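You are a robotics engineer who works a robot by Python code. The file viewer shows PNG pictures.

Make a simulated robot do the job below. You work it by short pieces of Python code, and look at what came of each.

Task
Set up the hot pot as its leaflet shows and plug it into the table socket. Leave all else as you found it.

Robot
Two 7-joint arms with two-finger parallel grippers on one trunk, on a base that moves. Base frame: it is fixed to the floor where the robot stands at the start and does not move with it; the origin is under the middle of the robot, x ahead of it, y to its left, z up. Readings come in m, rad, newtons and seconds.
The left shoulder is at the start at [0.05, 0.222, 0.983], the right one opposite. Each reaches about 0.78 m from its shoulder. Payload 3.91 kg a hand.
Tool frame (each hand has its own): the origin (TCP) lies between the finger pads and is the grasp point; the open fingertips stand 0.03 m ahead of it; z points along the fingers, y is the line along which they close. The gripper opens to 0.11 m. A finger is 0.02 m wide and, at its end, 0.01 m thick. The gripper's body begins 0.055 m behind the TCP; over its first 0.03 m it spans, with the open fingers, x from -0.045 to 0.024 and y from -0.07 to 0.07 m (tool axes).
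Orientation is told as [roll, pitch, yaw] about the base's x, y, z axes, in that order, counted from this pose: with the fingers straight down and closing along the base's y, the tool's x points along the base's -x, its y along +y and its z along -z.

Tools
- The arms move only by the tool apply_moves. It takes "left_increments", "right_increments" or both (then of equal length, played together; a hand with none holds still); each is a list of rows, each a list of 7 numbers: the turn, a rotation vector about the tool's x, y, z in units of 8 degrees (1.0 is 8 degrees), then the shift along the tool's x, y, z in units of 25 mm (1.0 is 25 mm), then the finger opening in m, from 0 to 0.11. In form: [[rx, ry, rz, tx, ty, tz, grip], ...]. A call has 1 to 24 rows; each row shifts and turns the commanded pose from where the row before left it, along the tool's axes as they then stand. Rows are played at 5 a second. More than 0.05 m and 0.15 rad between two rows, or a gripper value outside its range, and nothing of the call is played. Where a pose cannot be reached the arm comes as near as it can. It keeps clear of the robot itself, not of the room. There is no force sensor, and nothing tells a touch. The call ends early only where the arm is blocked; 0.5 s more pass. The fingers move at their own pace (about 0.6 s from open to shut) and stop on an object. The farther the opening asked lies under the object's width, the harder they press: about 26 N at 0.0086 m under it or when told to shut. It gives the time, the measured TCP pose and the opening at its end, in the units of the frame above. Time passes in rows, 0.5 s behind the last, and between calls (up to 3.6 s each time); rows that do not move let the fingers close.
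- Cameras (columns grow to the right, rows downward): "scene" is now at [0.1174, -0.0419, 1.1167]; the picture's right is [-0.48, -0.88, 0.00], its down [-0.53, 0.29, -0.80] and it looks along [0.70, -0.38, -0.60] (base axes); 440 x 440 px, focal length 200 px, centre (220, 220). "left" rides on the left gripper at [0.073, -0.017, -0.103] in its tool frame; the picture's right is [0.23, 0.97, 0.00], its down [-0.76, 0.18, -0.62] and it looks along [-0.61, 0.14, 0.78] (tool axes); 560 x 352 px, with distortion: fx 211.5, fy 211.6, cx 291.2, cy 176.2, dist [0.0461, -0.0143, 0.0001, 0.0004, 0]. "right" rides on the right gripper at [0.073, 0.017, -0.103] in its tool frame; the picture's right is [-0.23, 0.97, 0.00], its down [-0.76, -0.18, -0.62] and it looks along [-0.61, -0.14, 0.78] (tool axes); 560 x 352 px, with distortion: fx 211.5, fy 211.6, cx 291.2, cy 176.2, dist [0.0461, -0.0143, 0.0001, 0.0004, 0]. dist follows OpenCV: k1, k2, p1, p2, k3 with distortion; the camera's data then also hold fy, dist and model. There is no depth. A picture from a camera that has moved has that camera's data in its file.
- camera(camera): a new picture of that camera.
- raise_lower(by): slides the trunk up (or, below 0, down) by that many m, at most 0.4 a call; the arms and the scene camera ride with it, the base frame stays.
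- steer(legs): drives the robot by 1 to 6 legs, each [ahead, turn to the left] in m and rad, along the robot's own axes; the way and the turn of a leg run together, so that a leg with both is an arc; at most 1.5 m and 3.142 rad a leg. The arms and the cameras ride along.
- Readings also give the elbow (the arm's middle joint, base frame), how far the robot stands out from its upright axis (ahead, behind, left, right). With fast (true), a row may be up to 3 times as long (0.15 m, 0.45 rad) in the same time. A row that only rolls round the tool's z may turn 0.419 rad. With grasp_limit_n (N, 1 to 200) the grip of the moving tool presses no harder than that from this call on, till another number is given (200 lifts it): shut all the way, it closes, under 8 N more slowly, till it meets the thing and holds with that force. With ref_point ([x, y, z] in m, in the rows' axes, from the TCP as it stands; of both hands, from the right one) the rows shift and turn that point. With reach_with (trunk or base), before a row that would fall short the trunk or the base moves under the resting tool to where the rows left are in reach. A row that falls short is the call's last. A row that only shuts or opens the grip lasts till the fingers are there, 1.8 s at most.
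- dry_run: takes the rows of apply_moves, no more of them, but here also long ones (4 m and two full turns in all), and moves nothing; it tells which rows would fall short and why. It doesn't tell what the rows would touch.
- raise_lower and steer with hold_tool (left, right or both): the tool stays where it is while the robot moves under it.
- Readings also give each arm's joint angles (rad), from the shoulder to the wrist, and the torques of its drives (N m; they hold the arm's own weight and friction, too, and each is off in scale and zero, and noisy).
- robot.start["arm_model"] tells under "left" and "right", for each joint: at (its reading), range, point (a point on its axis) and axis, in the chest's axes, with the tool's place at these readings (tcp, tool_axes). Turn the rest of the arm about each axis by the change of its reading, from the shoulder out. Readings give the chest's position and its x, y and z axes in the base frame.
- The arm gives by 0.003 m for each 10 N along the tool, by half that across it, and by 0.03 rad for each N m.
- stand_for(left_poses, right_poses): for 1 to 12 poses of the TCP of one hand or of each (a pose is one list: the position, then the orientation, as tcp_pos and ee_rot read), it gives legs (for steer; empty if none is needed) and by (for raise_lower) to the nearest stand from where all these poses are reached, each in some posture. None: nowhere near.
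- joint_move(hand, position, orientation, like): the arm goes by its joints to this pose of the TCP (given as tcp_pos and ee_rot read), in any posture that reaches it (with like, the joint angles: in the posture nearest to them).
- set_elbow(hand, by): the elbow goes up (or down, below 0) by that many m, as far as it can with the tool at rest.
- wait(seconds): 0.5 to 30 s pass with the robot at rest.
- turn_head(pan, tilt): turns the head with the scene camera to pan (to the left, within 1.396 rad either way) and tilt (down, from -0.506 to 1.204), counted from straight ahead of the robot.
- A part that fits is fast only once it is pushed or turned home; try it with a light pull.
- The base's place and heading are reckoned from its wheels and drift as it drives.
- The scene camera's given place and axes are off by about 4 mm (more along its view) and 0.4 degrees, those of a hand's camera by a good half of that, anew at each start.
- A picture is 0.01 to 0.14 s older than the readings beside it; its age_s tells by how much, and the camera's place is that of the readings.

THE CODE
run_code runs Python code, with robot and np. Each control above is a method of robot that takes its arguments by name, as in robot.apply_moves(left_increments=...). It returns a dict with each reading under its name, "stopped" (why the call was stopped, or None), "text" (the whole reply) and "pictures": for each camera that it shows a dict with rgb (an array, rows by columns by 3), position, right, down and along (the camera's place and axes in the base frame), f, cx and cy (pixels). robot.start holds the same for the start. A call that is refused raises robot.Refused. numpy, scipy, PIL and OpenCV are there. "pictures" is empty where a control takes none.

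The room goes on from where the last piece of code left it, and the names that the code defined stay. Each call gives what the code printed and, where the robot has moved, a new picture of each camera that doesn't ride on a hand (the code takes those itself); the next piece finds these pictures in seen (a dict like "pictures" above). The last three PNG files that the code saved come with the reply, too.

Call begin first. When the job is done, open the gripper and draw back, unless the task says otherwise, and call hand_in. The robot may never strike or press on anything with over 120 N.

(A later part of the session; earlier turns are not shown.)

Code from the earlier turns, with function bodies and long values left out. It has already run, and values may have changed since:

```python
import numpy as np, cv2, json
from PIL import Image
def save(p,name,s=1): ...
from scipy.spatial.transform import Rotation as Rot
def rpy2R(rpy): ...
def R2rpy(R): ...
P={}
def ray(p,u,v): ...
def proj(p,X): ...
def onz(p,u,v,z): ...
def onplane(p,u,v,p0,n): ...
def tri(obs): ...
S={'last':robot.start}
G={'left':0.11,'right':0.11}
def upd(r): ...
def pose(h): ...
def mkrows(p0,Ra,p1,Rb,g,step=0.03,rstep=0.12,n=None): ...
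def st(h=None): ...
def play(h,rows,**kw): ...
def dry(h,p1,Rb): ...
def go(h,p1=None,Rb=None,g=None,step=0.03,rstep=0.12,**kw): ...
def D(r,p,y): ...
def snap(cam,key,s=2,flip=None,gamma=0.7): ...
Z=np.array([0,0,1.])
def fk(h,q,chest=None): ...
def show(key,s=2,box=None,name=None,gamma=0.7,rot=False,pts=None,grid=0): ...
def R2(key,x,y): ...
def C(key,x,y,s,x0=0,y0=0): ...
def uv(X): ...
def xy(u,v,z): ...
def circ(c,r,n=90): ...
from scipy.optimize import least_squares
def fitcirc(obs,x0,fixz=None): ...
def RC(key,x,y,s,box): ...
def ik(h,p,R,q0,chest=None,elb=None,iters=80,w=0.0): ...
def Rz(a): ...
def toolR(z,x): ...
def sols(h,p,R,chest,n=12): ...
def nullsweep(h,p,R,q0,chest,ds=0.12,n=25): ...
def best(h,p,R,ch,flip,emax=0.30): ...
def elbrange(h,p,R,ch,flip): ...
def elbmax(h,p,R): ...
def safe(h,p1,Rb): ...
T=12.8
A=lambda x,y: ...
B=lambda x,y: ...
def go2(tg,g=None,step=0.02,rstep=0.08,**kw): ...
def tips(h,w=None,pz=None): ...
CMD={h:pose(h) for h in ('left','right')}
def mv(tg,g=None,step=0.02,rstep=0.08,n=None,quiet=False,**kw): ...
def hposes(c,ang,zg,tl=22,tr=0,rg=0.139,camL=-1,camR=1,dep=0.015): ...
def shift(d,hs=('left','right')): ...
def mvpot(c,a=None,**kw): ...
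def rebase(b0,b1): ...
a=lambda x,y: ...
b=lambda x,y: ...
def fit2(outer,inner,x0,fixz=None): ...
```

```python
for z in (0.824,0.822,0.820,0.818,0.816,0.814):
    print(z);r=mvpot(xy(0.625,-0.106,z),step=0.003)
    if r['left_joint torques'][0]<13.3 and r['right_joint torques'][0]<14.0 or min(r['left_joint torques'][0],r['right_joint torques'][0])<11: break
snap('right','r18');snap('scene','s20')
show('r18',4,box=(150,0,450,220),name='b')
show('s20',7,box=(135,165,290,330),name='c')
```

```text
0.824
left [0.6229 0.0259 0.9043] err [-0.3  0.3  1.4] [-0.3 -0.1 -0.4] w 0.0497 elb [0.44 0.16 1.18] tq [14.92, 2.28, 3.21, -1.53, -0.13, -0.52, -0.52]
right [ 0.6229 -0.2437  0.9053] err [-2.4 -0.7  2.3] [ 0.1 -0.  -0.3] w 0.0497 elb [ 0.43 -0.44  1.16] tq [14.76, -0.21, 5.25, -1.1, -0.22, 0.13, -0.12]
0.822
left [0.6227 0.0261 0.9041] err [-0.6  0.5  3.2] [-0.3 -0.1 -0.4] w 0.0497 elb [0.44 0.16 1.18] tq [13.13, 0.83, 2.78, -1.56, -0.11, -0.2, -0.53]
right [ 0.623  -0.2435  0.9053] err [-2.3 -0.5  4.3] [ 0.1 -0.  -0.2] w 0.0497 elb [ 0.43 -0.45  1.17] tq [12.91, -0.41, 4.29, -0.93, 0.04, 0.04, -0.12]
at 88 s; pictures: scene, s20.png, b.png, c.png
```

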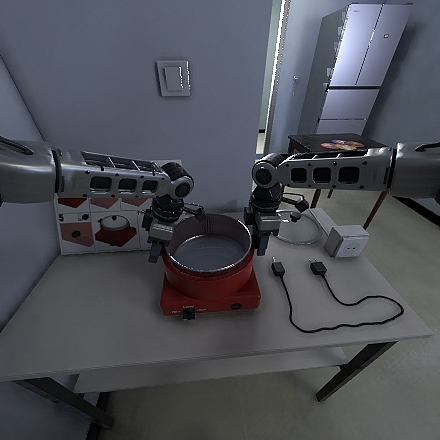

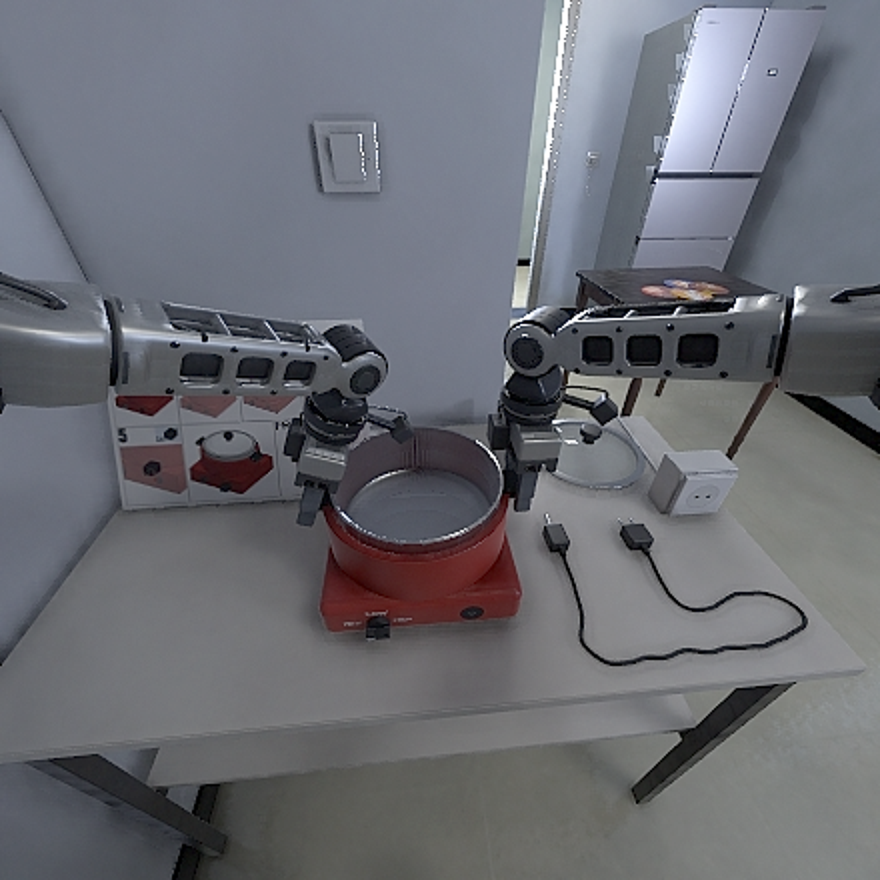

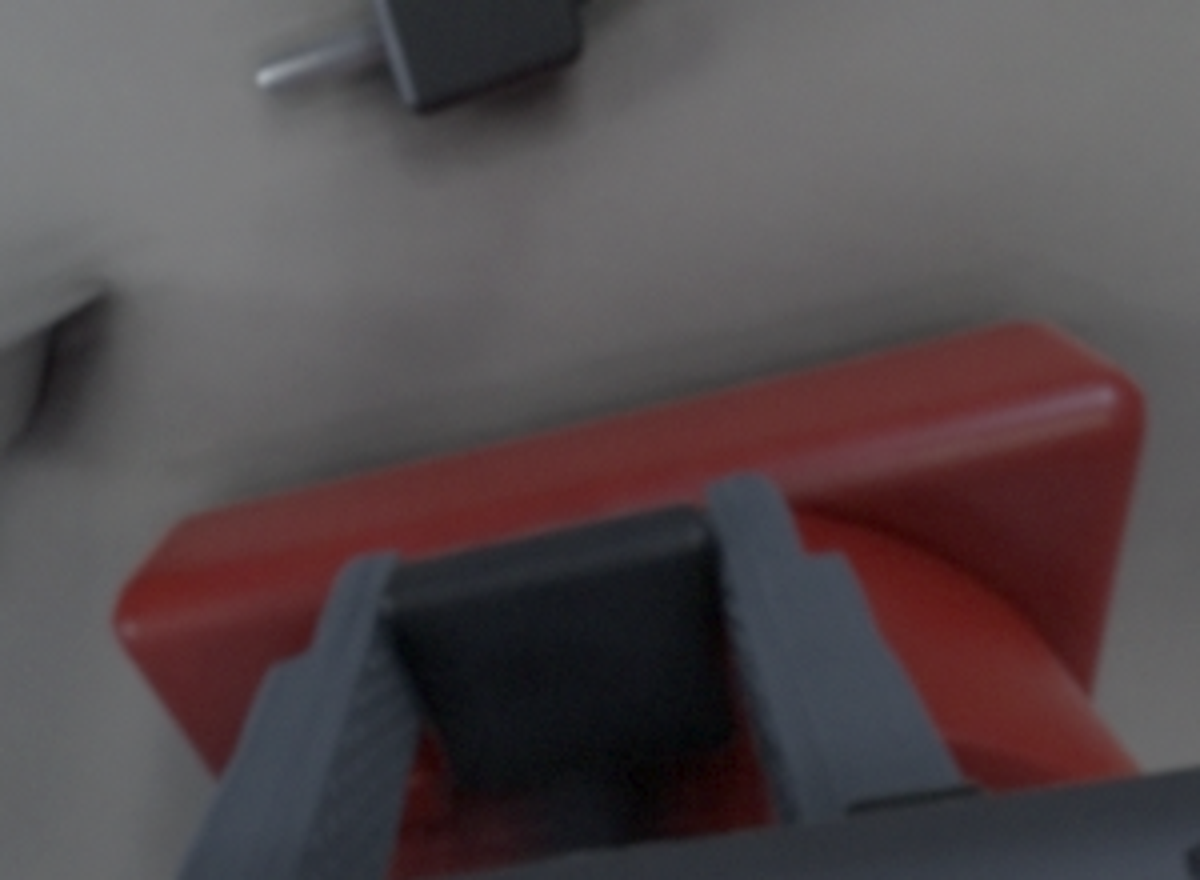

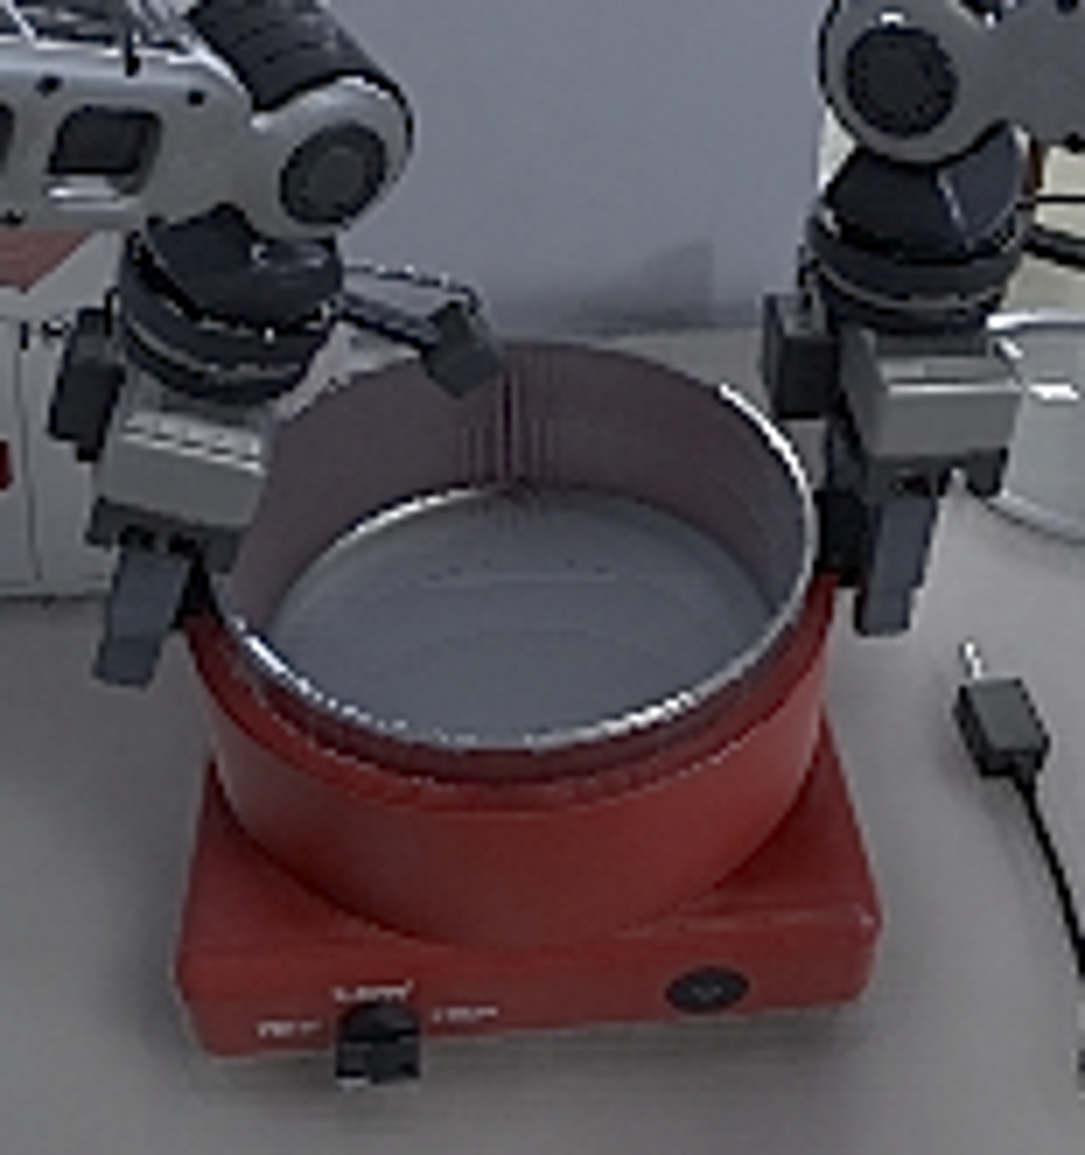

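```python
mvpot(xy(0.625,-0.106,0.8245))
mv(dict(CMD),g=0.075,n=1)
mv(shift(0.12*Z),step=0.015)
snap('right','r19');snap('left','l10');snap('scene','s21')
show('r19',4,box=(150,30,450,240),name='b')
show('s21',7,box=(135,185,290,330),name='c')
show('l10',2,name='d')
```

```text
left [0.6227 0.0261 0.9041] err [-0.6  0.5  0.7] [-0.3 -0.2 -0.4] w 0.0497 elb [0.44 0.16 1.18] tq [15.17, 1.41, 3.21, -1.16, 0.03, -0.64, -0.52]
right [ 0.6229 -0.2436  0.9053] err [-2.4 -0.6  1.8] [ 0.1 -0.  -0.2] w 0.0497 elb [ 0.43 -0.45  1.17] tq [14.88, 0.37, 5.31, -0.82, -0.11, 0.18, -0.08]
left [0.6223 0.0264 0.9027] err [-0.9  0.7 -0.7] [-0.3 -0.1 -0.4] w 0.0752 elb [0.45 0.16 1.18] tq [15.87, 2.31, 3.44, -1.8, -0.08, -0.37, -0.02]
right [ 0.6243 -0.243   0.9034] err [-1.  -0.1 -0.1] [ 0.1 -0.  -0.2] w 0.075 elb [ 0.43 -0.44  1.17] tq [16.03, 0.44, 5.92, -0.4, 0.05, 0.04, 0.0]
left [0.623  0.0252 1.0257] err [-0.3 -0.4  2.3] [-0.3 -0.1 -0.4] w 0.0752 elb [0.43 0.17 1.24] tq [14.98, 2.84, 3.28, -2.26, -0.14, -0.36, 0.02]
right [ 0.621  -0.2442  1.0229] err [-4.3 -1.2 -0.6] [ 0.1 -0.  -0.2] w 0.075 elb [ 0.41 -0.44  1.22] tq [14.9, -0.94, 5.65, -1.55, -0.05, 0.02, -0.01]
at 92 s; pictures: scene, b.png, c.png, d.png
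```

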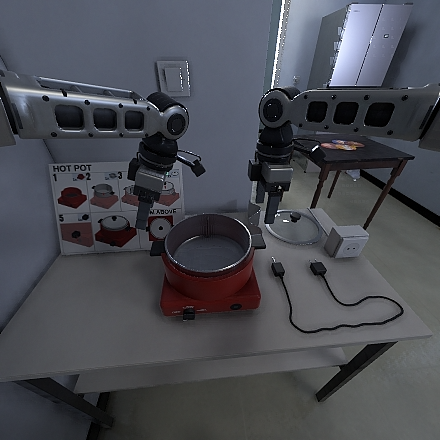

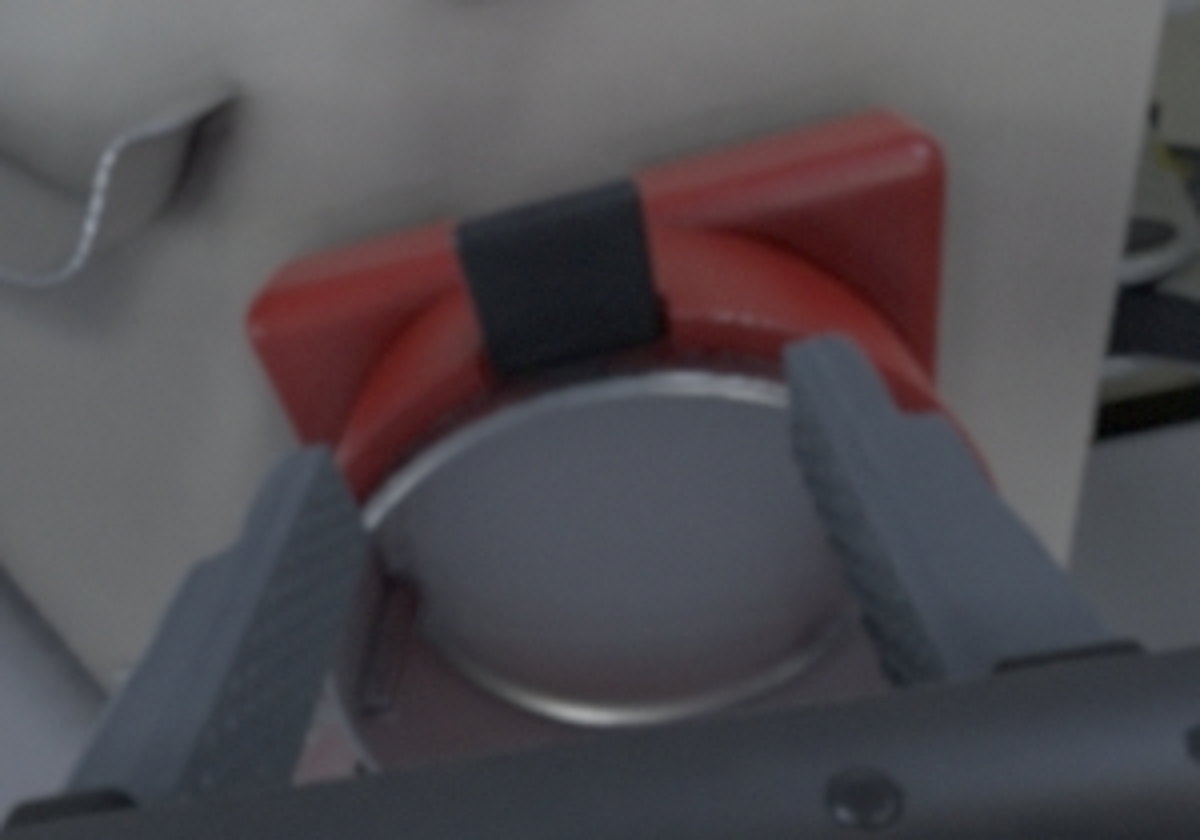

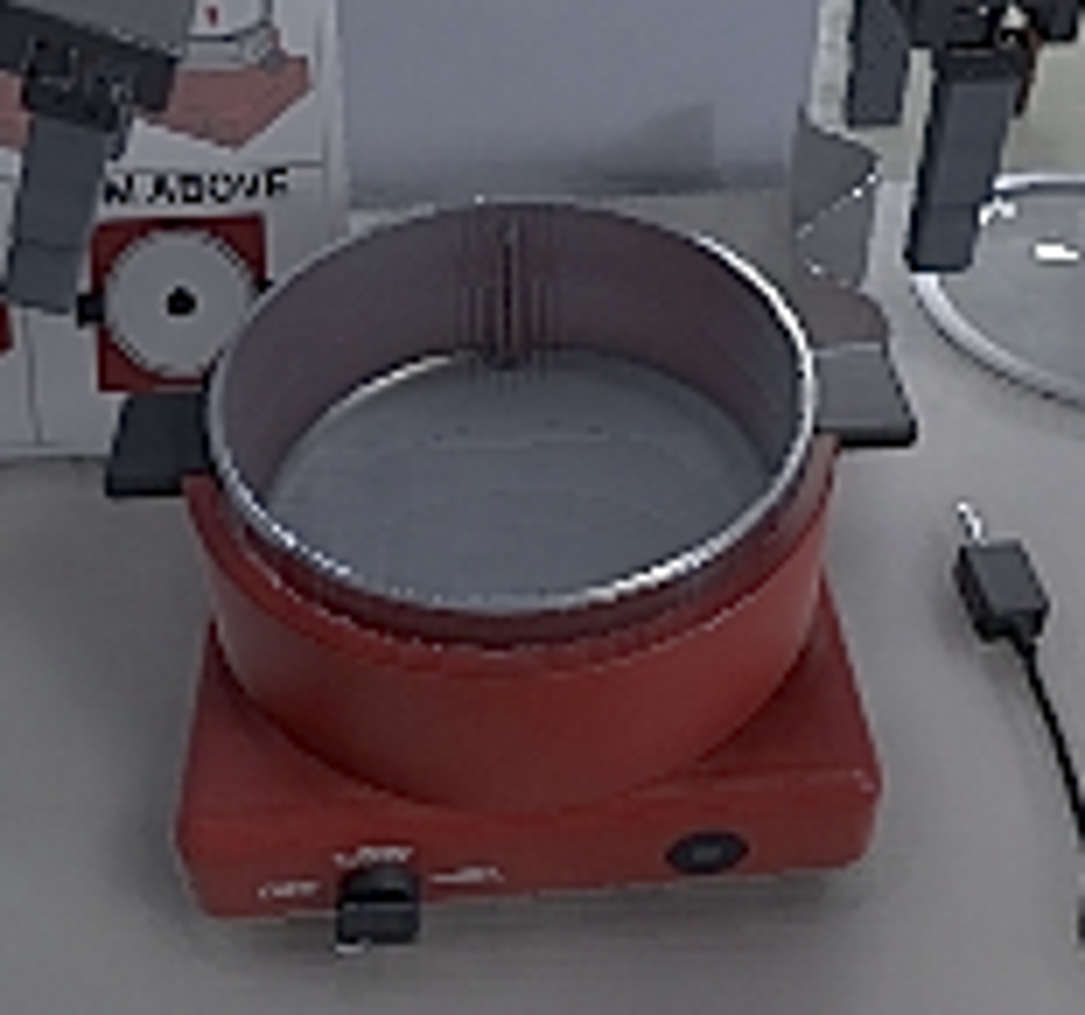

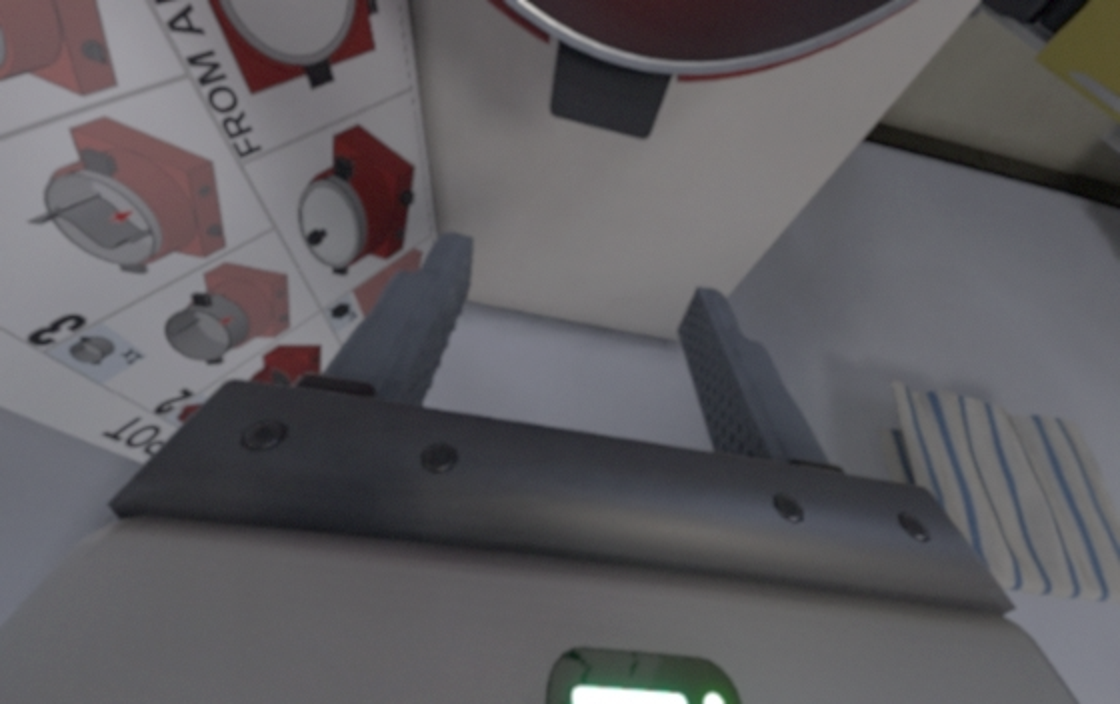

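```python
def resync(hs=('left','right')):
    for h in hs: CMD[h]=pose(h)
b0=S['last']['robot x, y, heading']
r=upd(robot.steer(legs=[[0.03,0],[0,float(np.radians(T+25)-b0[2])]]));b1=r['robot x, y, heading']
f,d=rebase(b0,b1);st();print(uv(np.r_[b1[:2],0]))
upd(robot.turn_head(pan=-0.55,tilt=0.65))
def m1(h,p,R=None,**kw):
    return mv({h:(np.array(p,float),CMD[h][1] if R is None else R)},**kw)
def chk(h,p1,Rb):
    rows=mkrows(*CMD[h],np.array(p1,float),Rb,G[h],n=16)
    t=robot.dry_run(**{h+'_increments':rows})['text']
    e=max(elbmax(h,CMD[h][0]+(np.array(p1)-CMD[h][0])*a,CMD[h][1]@Rot.from_rotvec(Rot.from_matrix(CMD[h][1].T@Rb).as_rotvec()*a).as_matrix())[0] for a in np.linspace(0,1,6))
    ok=t.startswith('every') and e<0.335
    if not ok: print('NOT OK',h,t,e)
    return ok
def sm(h,p,R=None,**kw):
    R=CMD[h][1] if R is None else R
    assert chk(h,p,R)
    return m1(h,p,R,**kw)
sm('right',xy(0.80,-0.29,1.0),D(0,-8,T-15),g=0.11,step=0.03,rstep=0.12)
snap('right','r20');show('r20',2,rot=True)
```

```text
left pos [0.4896 0.3458 1.0252] rpy [  0.  -21.8 127.4] w 0.0752 q [1.979, 0.19, -2.014, 1.229, 1.84, -1.689, 2.468] tq [14.54, 1.97, 3.82, -2.75, -0.13, -0.45, -0.01] elb [0.2495, 0.3425, 1.2419]
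right pos [0.652  0.1328 1.024 ] rpy [  0.   -0.2 127.5] w 0.075 q [1.925, 0.503, -1.859, 1.382, 1.895, -1.522, -0.737] tq [15.44, 0.12, 5.63, -0.84, 0.05, 0.13, -0.06] elb [0.6087, -0.1523, 1.2211]
t 94.2 stopped None chest [0.1544, -0.0646, 1.1325] base [0.1552, -0.0649, 0.66]
[ 0.137  -0.0977  0.    ]
right [ 0.7961 -0.29    1.0002] err [-3.9  0.   0.2] [-0.1 -0.2  0.1] w 0.1099 elb [ 0.52 -0.43  1.2 ] tq [12.18, -4.19, 5.76, -1.3, -0.07, 0.2, -0.1]
at 100 s; pictures: scene, r20.png
```

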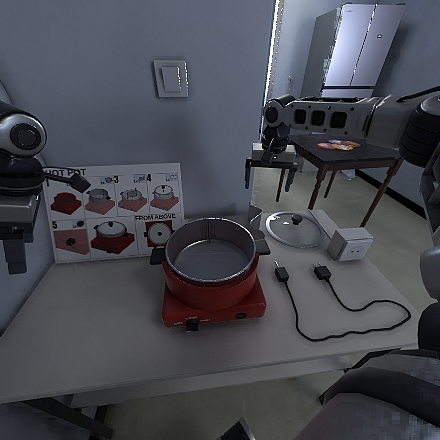

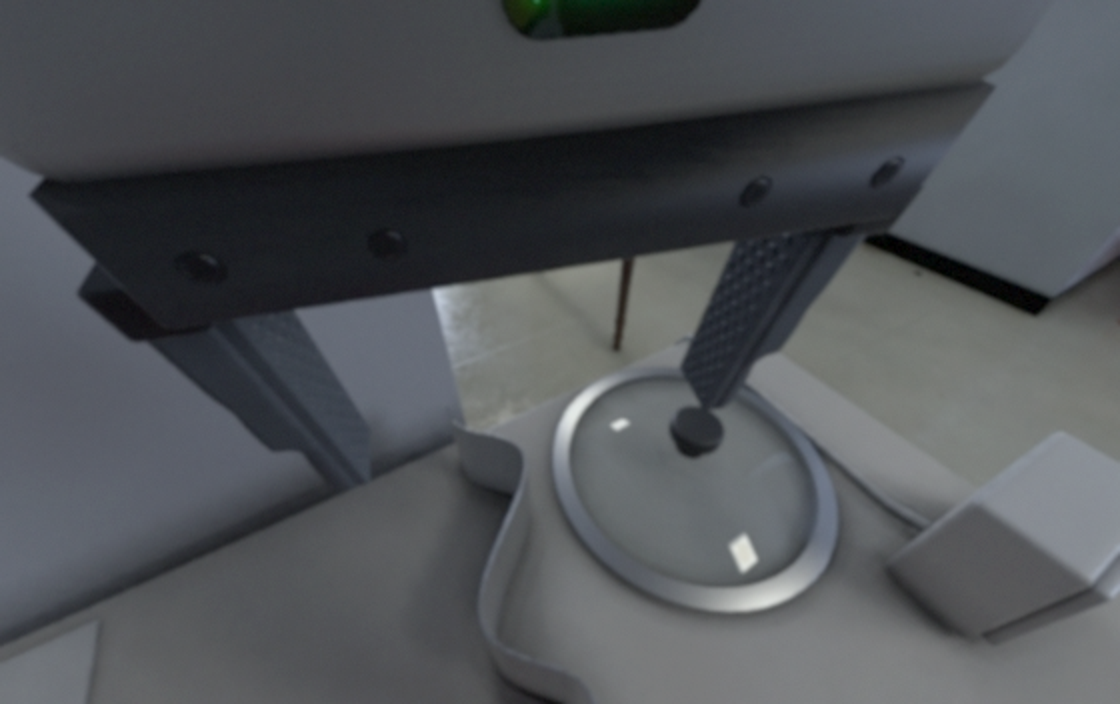

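```python
CMD['right']=(CMD['right'][0]+xy(-0.0028,0,0),CMD['right'][1])
sm('right',xy(0.775,-0.31,0.96),D(0,-10,T+5),step=0.03,rstep=0.12)
snap('right','r21')
sm('right',xy(0.80,-0.315,0.97),D(-8,0,T+75),step=0.03,rstep=0.12)
snap('right','r22')
show('r21',5,box=(220,0,400,180),name='a',gamma=0.6)
show('r22',4,box=(100,0,420,220),name='b',gamma=0.6)
show('r20',5,box=(220,0,400,180),name='c',gamma=0.6)
```

```text
right [ 0.7729 -0.3103  0.9594] err [-2.1 -0.3 -0.6] [-0.  -0.3  0.1] w 0.1099 elb [ 0.5  -0.47  1.18] tq [10.75, -3.96, 6.21, -0.71, 0.05, 0.26, 0.05]
right [ 0.7975 -0.3147  0.9689] err [-2.5  0.3 -1.1] [ 0.1  0.3 -0. ] w 0.1099 elb [ 0.52 -0.44  1.18] tq [12.15, -3.21, 5.57, -0.85, -0.13, 0.21, 0.02]
at 103 s; pictures: scene, a.png, b.png, c.png
```

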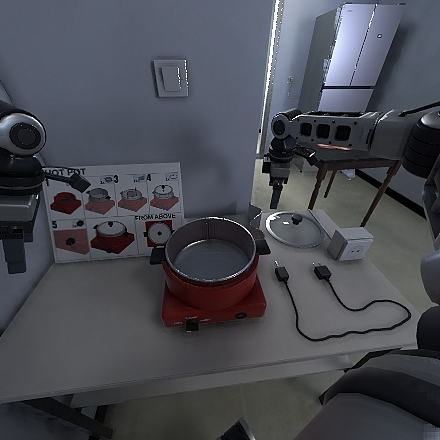

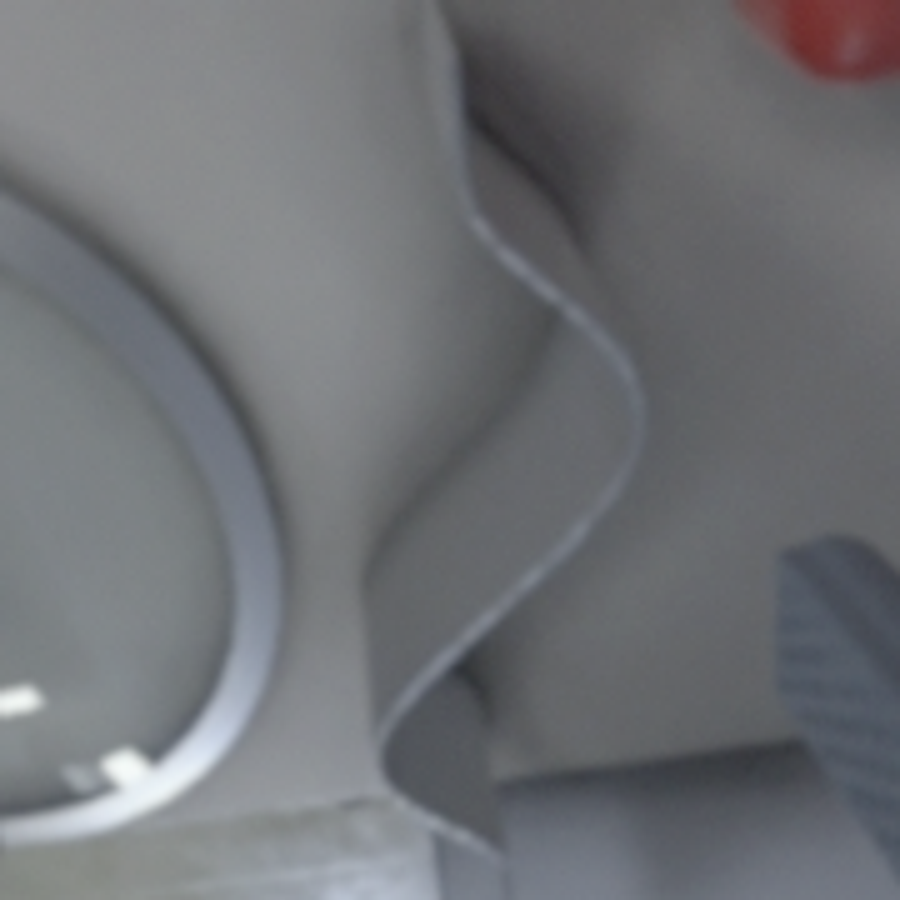

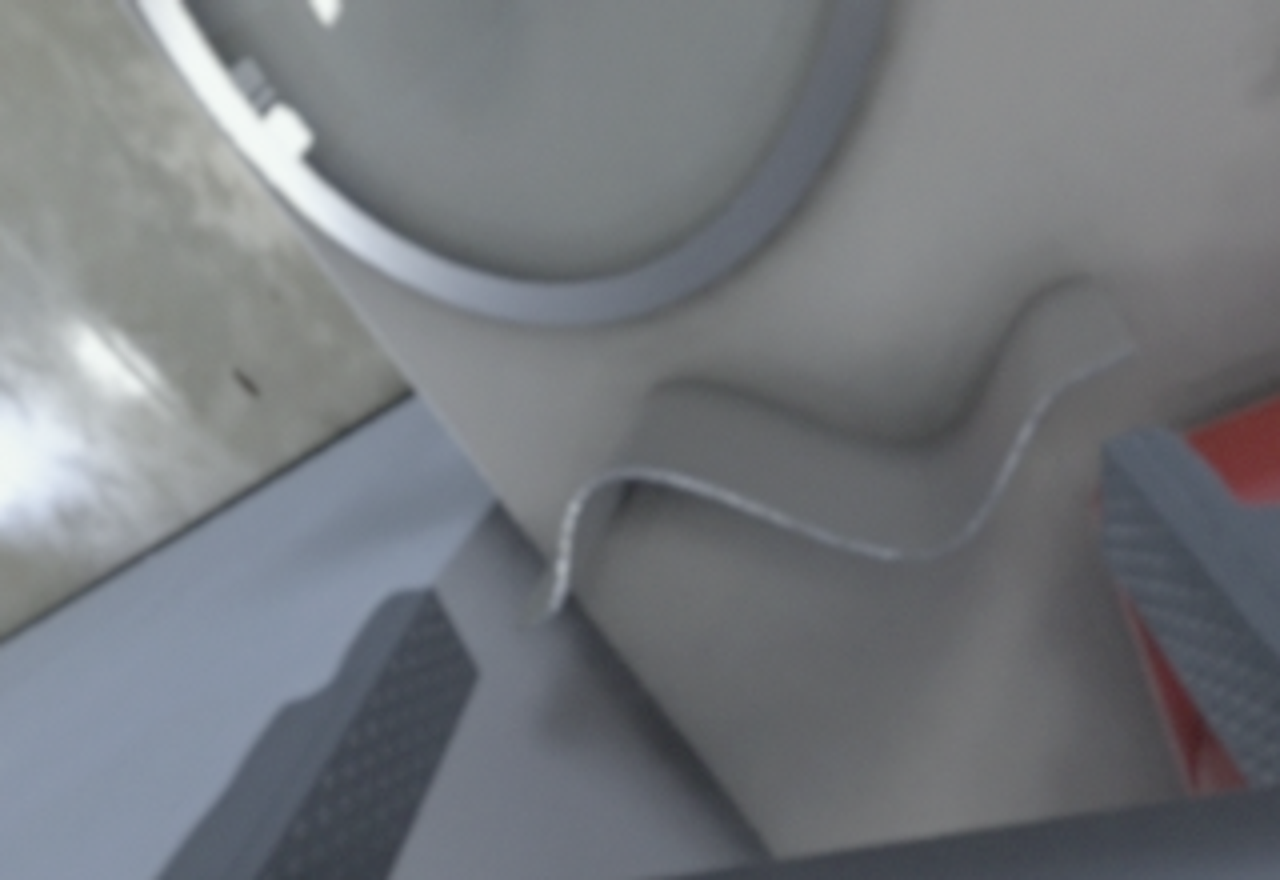

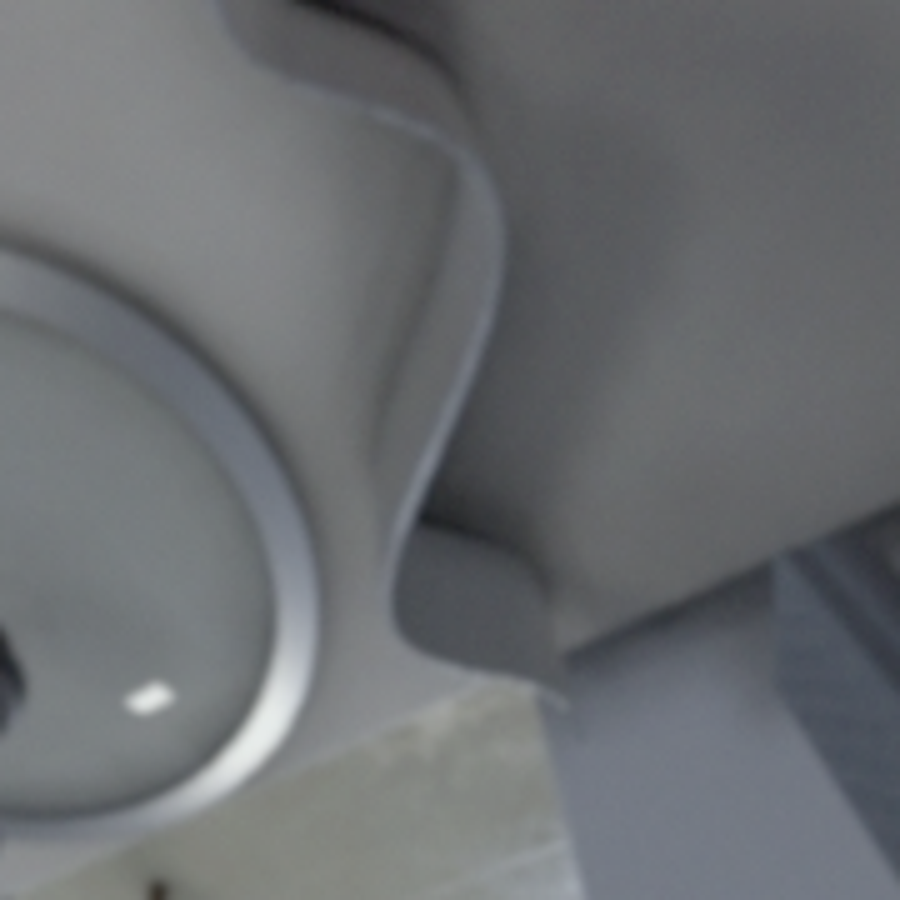

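```python
e21=[C('r21',x,y,5,220,0) for x,y in [(455,140),(462,180),(476,222),(510,260),(555,297),(600,337),(628,375),(639,415),(632,460),(605,503),(575,542),(530,582),(470,638),(420,687),(392,725),(384,762),(398,795),(430,820),(470,838),(498,857)]]
e22=[C('r22',x,y,4,100,0) for x,y in [(1133,349),(1100,365),(1065,387),(1030,425),(1005,475),(975,527),(940,550),(890,554),(840,541),(780,519),(725,495),(670,477),(625,472),(592,487),(572,515),(564,560),(555,605),(535,622)]]
e20=[C('r20',x,y,5,220,0) for x,y in [(290,85),(375,113),(440,140),(480,178),(499,240),(485,320),(455,395),(420,480),(395,560),(392,610),(420,650),(480,672),(535,685),(565,705)]]
def polydist(Pts,L):
    a=L[:-1];b=L[1:];d=b-a;t=np.clip(((Pts[:,None]-a)*d).sum(-1)/(d*d).sum(-1),0,1);return np.linalg.norm(Pts[:,None]-a-t[...,None]*d,axis=-1).min(1)
for z in (0.815,0.82,0.825,0.83,0.835,0.84):
    L=[np.array([uv(onz(P[k],u,v,z))[:2] for k,u,v in e]) for e in (e21,e22,e20)]
    print(z,polydist(L[0],L[1]).mean().round(4),polydist(L[2],L[1]).mean().round(4),L[1][0],L[1][-1],np.linalg.norm(L[1][0]-L[1][-1]).round(4))
print('near end vertical edge bottom',uv(onz(P['r22'],1103/4+100,282/4,0.755)))
print('far end',uv(tri([e22[-1],e20[-1]])[0]))
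```

```text
0.815 0.0057 0.0054 [ 0.726  -0.2774] [ 0.9444 -0.273 ] 0.2184
0.82 0.0044 0.0033 [ 0.7265 -0.2794] [ 0.9405 -0.2751] 0.2141
0.825 0.0031 0.0013 [ 0.727  -0.2814] [ 0.9367 -0.2771] 0.2098
0.83 0.0018 0.0012 [ 0.7274 -0.2834] [ 0.9328 -0.2792] 0.2054
0.835 0.0013 0.0032 [ 0.7279 -0.2854] [ 0.929  -0.2813] 0.2011
0.84 0.0026 0.0053 [ 0.7283 -0.2874] [ 0.9251 -0.2834] 0.1968
near end vertical edge bottom [ 0.7241 -0.2785  0.755 ]
far end [ 0.9308 -0.2793  0.8282]
at 103 s; pictures: none, as the robot has not moved
```

```python
L=[np.array([uv(onz(P[k],u,v,0.83))[:2] for k,u,v in e]) for e in (e21,e22,e20)]
allp=np.vstack(L)
from scipy.interpolate import CubicSpline
kn=np.array([0,0.012,0.024,0.036,0.048,0.06,0.072,0.084,0.094,0.1035])
def sfun(c):
    y=np.r_[0,c,0,0];return CubicSpline(np.r_[-kn[:0:-1],kn],np.r_[-y[:0:-1],y])
def res(x):
    q=(allp-x[:2])@Rz(x[2])[:2,:2];f=sfun(x[3:]);return (q[:,1]-f(q[:,0]))/np.sqrt(1+f(q[:,0],1)**2)
s=least_squares(res,np.r_[0.83,-0.281,0.02,-0.025*np.sin(np.pi*kn[1:-2]/0.088)]);print(s.x,np.degrees(s.x[2]),np.abs(s.fun).max())
SF=sfun(s.x[3:]);print('slope deg',[round(float(np.degrees(np.arctan(SF(x,1)))),1) for x in (0,0.005,0.01,0.015,0.02)],np.degrees(np.arctan(SF(0.008)/0.008)))
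dv=s.x.copy()
img=np.full((500,1200,3),255,np.uint8)
for l,c in zip(L,[(255,0,0),(0,160,0),(0,0,255)]):
    for p in l: cv2.circle(img,(int((p[0]-0.71)*5000),int(250-(p[1]+0.281)*5000)),4,c,-1)
for x in np.linspace(-0.1035,0.1035,200):
    p=dv[:2]+Rz(dv[2])[:2,:2]@[x,float(SF(x))];cv2.circle(img,(int((p[0]-0.71)*5000),int(250-(p[1]+0.281)*5000)),1,(0,0,0),-1)
Image.fromarray(img).save('a.png')
sm('left',xy(0.58,0.10,1.05),D(0,-10,T+20),g=0.11,step=0.03,rstep=0.12)
sm('left',xy(0.62,-0.04,1.02),D(0,-5,T-55),step=0.03,rstep=0.12)
snap('left','l11');show('l11',2,rot=True)
```

```text
[ 0.836  -0.2811  0.0198 -0.014  -0.0254 -0.0323 -0.032  -0.0264 -0.0141
 -0.0032] 1.1364505154113227 0.0027648662340036753
slope deg [-50.4, -49.9, -48.3, -45.5, -42.1] -49.956881797098426
left [0.575  0.1019 1.0511] err [-5.   1.9  1.1] [-0.2 -0.5 -0.6] w 0.1099 elb [0.32 0.28 1.24] tq [13.47, 2.61, 4.95, -2.23, 0.0, 0.01, 0.03]
left [ 0.615  -0.0395  1.0237] err [-5.   0.5  3.7] [-0.1 -0.1 -0.4] w 0.1099 elb [0.38 0.15 1.19] tq [13.51, 3.42, 4.01, -1.24, 0.08, 0.07, -0.02]
at 109 s; pictures: scene, a.png, l11.png
```

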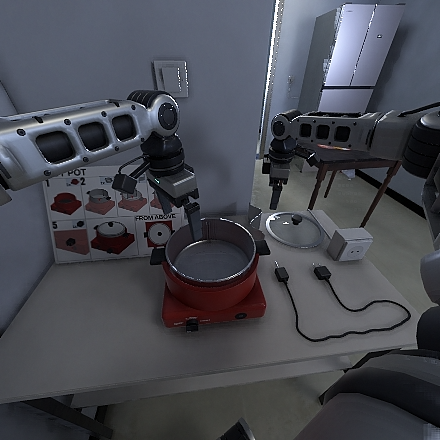

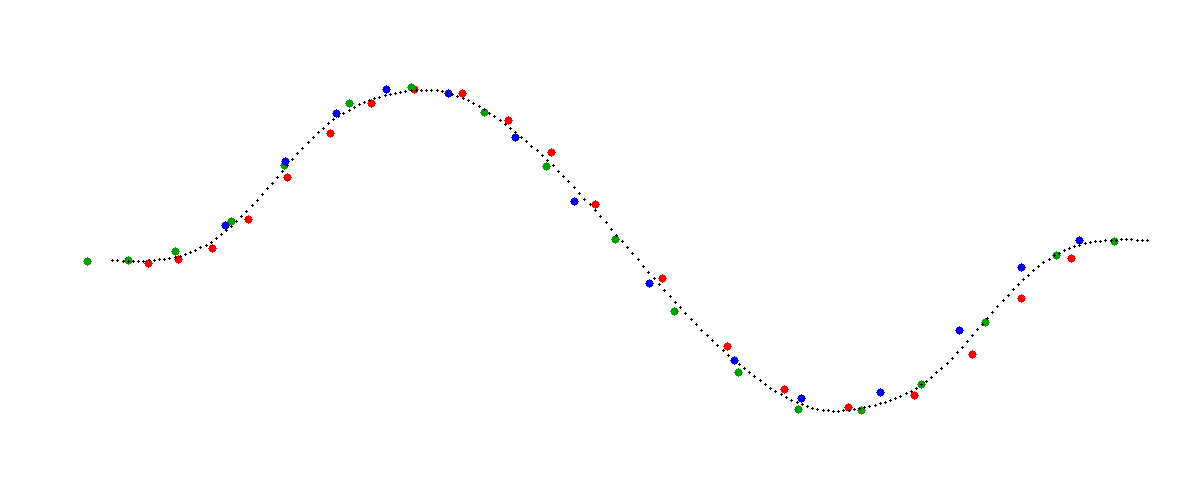

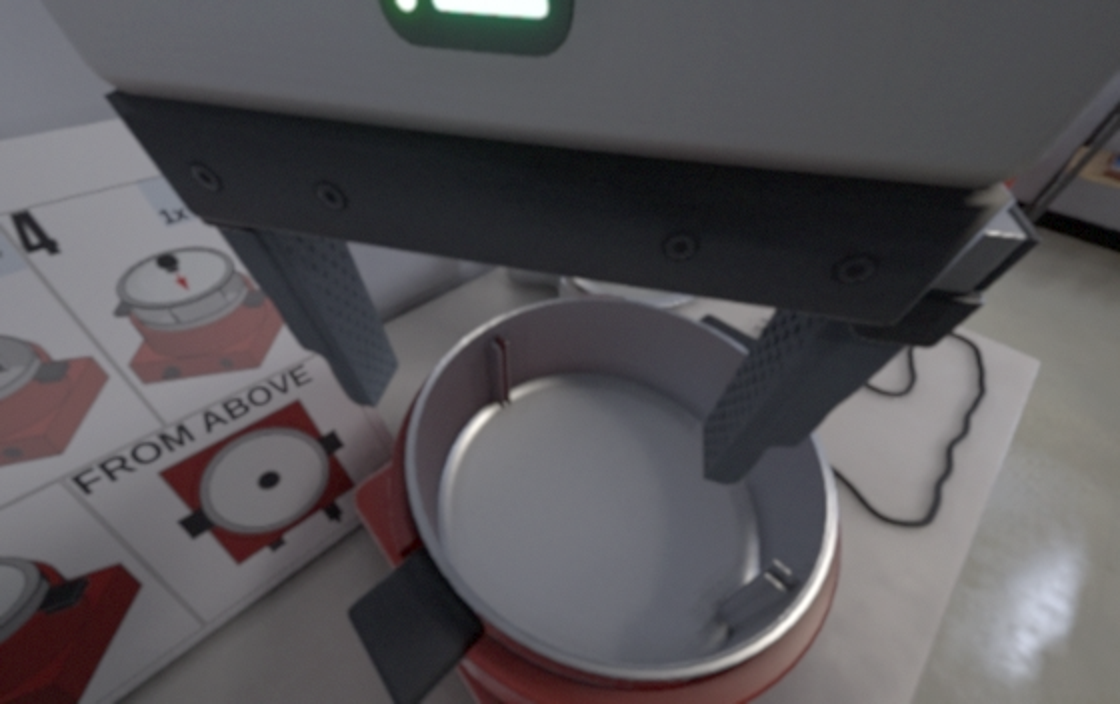

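```python
CMD['left']=(CMD['left'][0]+xy(-0.005,0.001,0.002),CMD['left'][1])
sm('left',xy(0.60,-0.135,0.975),D(0,0,T-77),step=0.02,rstep=0.1)
snap('left','l12');show('l12',3,box=(80,0,520,220),rot=True,name='a')
sm('left',xy(0.665,-0.106,0.975),D(0,-5,T-13),step=0.02,rstep=0.12)
snap('left','l13');show('l13',3,box=(80,0,520,220),rot=True,name='b')
```

```text
NOT OK left left hand would fall short: row 8, 9, 10, 11, 12, 13, 14, 15, 16 (row 8: joint 2 at its end (1 is at the shoulder); short by 0.008 m and 0.017 rad; no clear posture reaches the last pose from here; it does with the tool turned by [-0.087, -0.244, 0.0] rad about the base axes; with reach_with the robot looks for a place from which the rows are in reach) 0.152
Traceback (most recent call last):
  File "code48", line 3, in <module>
    sm('left',xy(0.60,-0.135,0.975),D(0,0,T-77),step=0.02,rstep=0.1)
    ~~^^^^^^^^^^^^^^^^^^^^^^^^^^^^^^^^^^^^^^^^^^^^^^^^^^^^^^^^^^^^^^
  File "code44", line 19, in sm
    assert chk(h,p,R)
           ~~~^^^^^^^
AssertionError
at 109 s; pictures: scene
```

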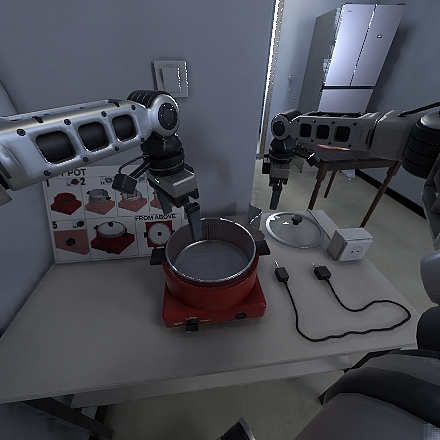

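```python
show('l11',8,box=(140,30,220,90),rot=True,name='c')
sm('left',xy(0.56,0.13,1.05),D(0,-10,T-30),step=0.03,rstep=0.12)
sm('right',xy(0.72,-0.2,1.02),D(0,0,T+90),step=0.03,rstep=0.12)
sm('right',xy(0.61,-0.075,0.985),D(0,0,T+103),step=0.03,rstep=0.12)
snap('right','r23');show('r23',3,box=(80,0,520,220),name='a',gamma=0.6)
sm('right',xy(0.68,-0.106,0.98),D(0,0,T+13),step=0.02,rstep=0.14)
snap('right','r24');show('r24',3,box=(80,0,520,220),rot=True,name='b',gamma=0.6)
```

```text
left [0.5603 0.1302 1.0506] err [0.3 0.2 0.6] [-0.2 -0.3 -0.4] w 0.1099 elb [0.3  0.32 1.21] tq [13.7, 1.53, 4.67, -2.14, 0.12, 0.04, -0.09]
right [ 0.7181 -0.2015  1.02  ] err [-1.9 -1.5  0. ] [-0.2 -0.3  0.3] w 0.1099 elb [ 0.53 -0.42  1.21] tq [12.1, -2.56, 6.07, -1.06, 0.05, 0.07, -0.06]
right [ 0.6091 -0.0762  0.9849] err [-0.9 -1.2 -0.1] [-0.2 -0.3  0.1] w 0.1099 elb [ 0.55 -0.36  1.22] tq [12.36, -0.54, 6.0, -1.09, 0.1, 0.06, -0.06]
right [ 0.6783 -0.1071  0.9801] err [-1.7 -1.1  0.1] [-0.2 -0.1 -0.1] w 0.1099 elb [ 0.54 -0.35  1.23] tq [14.27, -0.88, 5.46, -1.34, -0.04, 0.1, -0.04]
at 117 s; pictures: scene, a.png, r24.png, b.png
```

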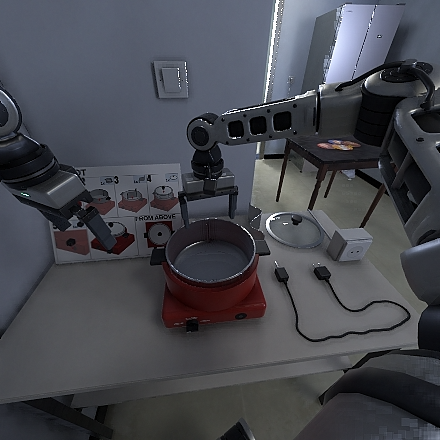

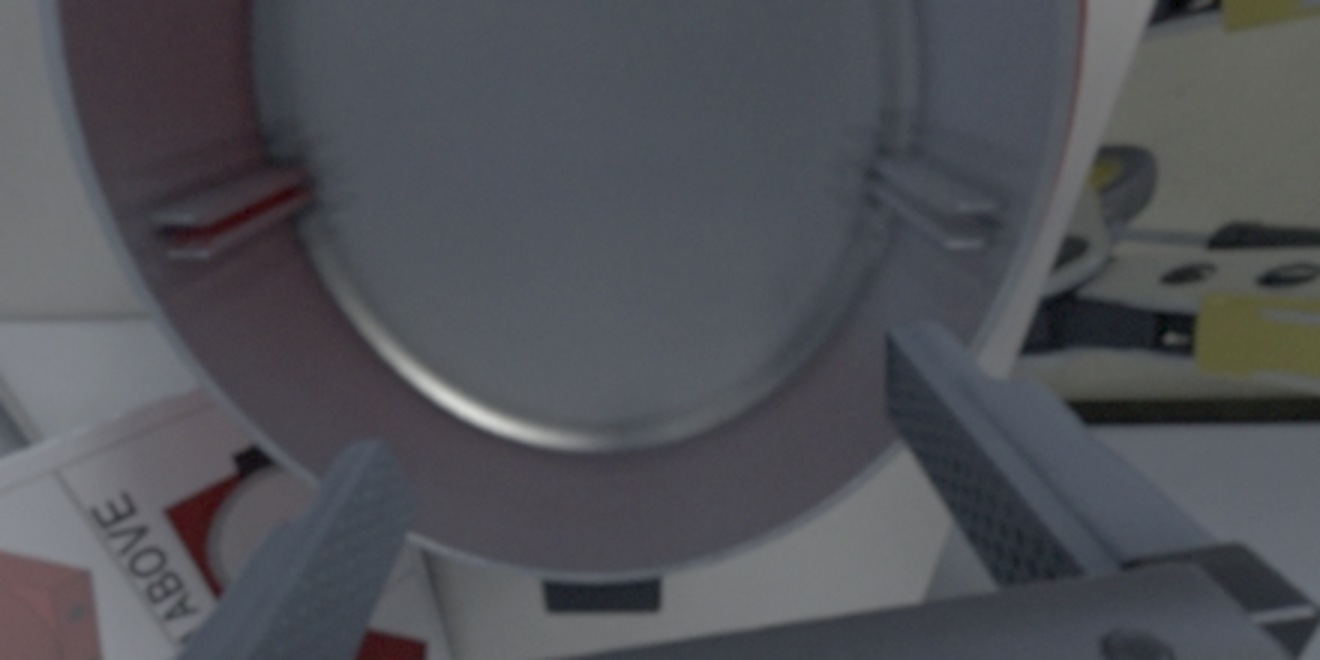

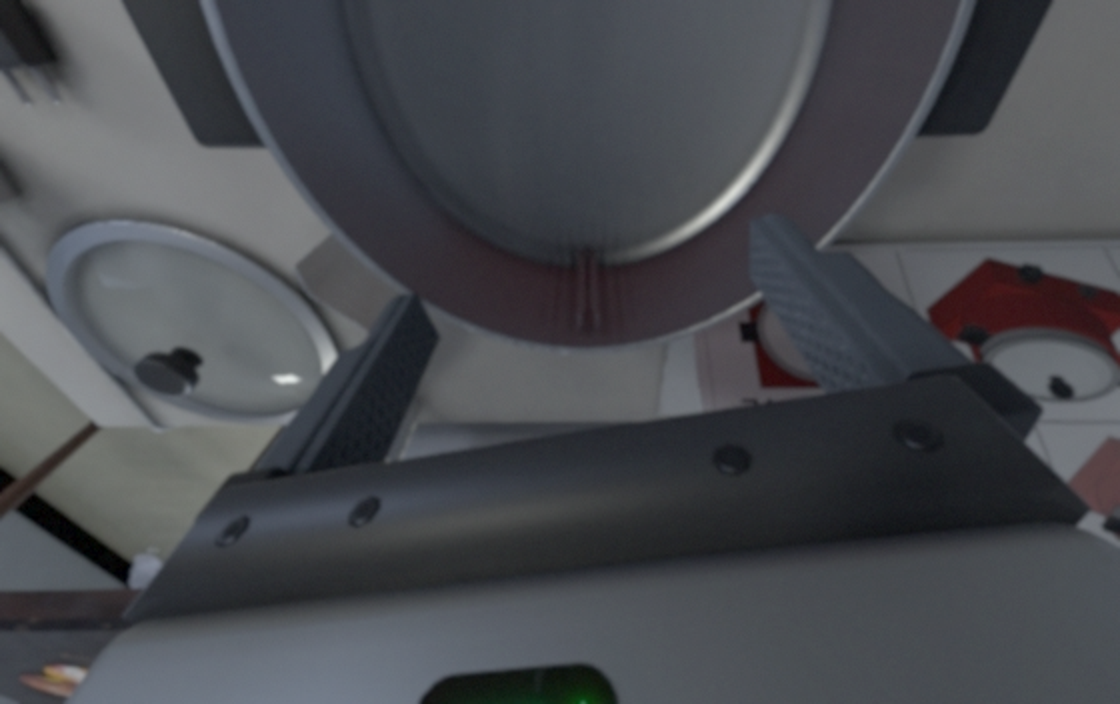

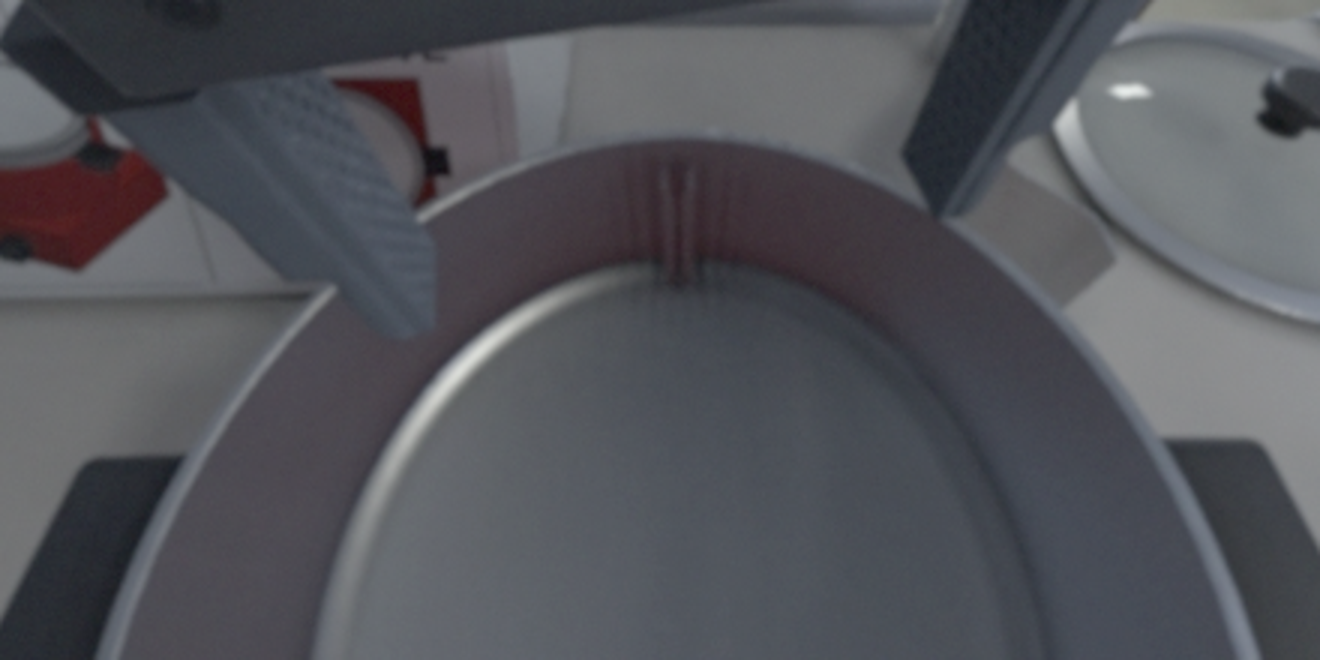

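```python
def mosaic(items,name='m',gamma=0.6,stretch=True):
    ims=[]
    for key,box,s,pts in items:
        a=np.asarray(P[key]['rgb']).astype(float)[box[1]:box[3],box[0]:box[2]]
        if stretch:
            lo,hi=np.percentile(a,0.5),np.percentile(a,99.8);a=np.clip((a-lo)/(hi-lo),0,1)**0.8
        else: a=(a/255)**gamma
        b=cv2.resize((a*255).astype(np.uint8),None,fx=s,fy=s,interpolation=cv2.INTER_CUBIC)
        if pts is not None:
            for u,v in proj(P[key],pts):
                if abs(u)<5000 and abs(v)<5000: cv2.circle(b,(int(round((u-box[0])*s-0.5)),int(round((v-box[1])*s-0.5))),2,(0,255,0),-1)
        ims.append(b)
    Hh=max(i.shape[0] for i in ims)
    Image.fromarray(np.hstack([np.pad(i,((0,Hh-i.shape[0]),(0,0),(0,0))) for i in ims])).save(name+'.png')
mosaic([('r23',(125,45,195,100),10,None),('r23',(355,40,425,95),10,None)],'a')
mosaic([('r24',(270,115,320,180),12,None),('l11',(150,30,210,85),12,None)],'b')
c=lambda x,y:C('r23',x,y,3,80,0);d=lambda x,y:RC('r24',x,y,3,(80,0,520,220))
rim=[c(52,10),c(66,90),c(100,200),c(150,310),c(205,385),c(420,543),c(520,570),c(600,576),c(720,560),c(820,508),c(885,452),c(1000,330),c(1050,190),c(1073,50)]+[d(104,650),d(135,560),d(200,440),d(320,297),d(430,210),d(540,157),d(680,134),d(820,152),d(900,187),d(1000,260),d(1100,365),d(1190,500),d(1252,650)]
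x,e=fitcirc(rim,[0.63,0.03,0.917,0.11]);print(uv(x[:3]),x[3],e)
for z in (0.912,0.917): x,e=fitcirc(rim,[0.63,0.03,0.917,0.11],fixz=z);print(z,uv(x[:3]),x[3],e)
```

```text
[ 0.6227 -0.1045  0.9137] 0.11659452748188477 0.0032408331415168246
0.912 [ 0.6228 -0.1043  0.9186] 0.11778636488458734 0.0032075192664158397
0.917 [ 0.6224 -0.1048 -0.2013] 0.11422278605600869 0.003306476117514015
at 117 s; pictures: a.png, b.png
```

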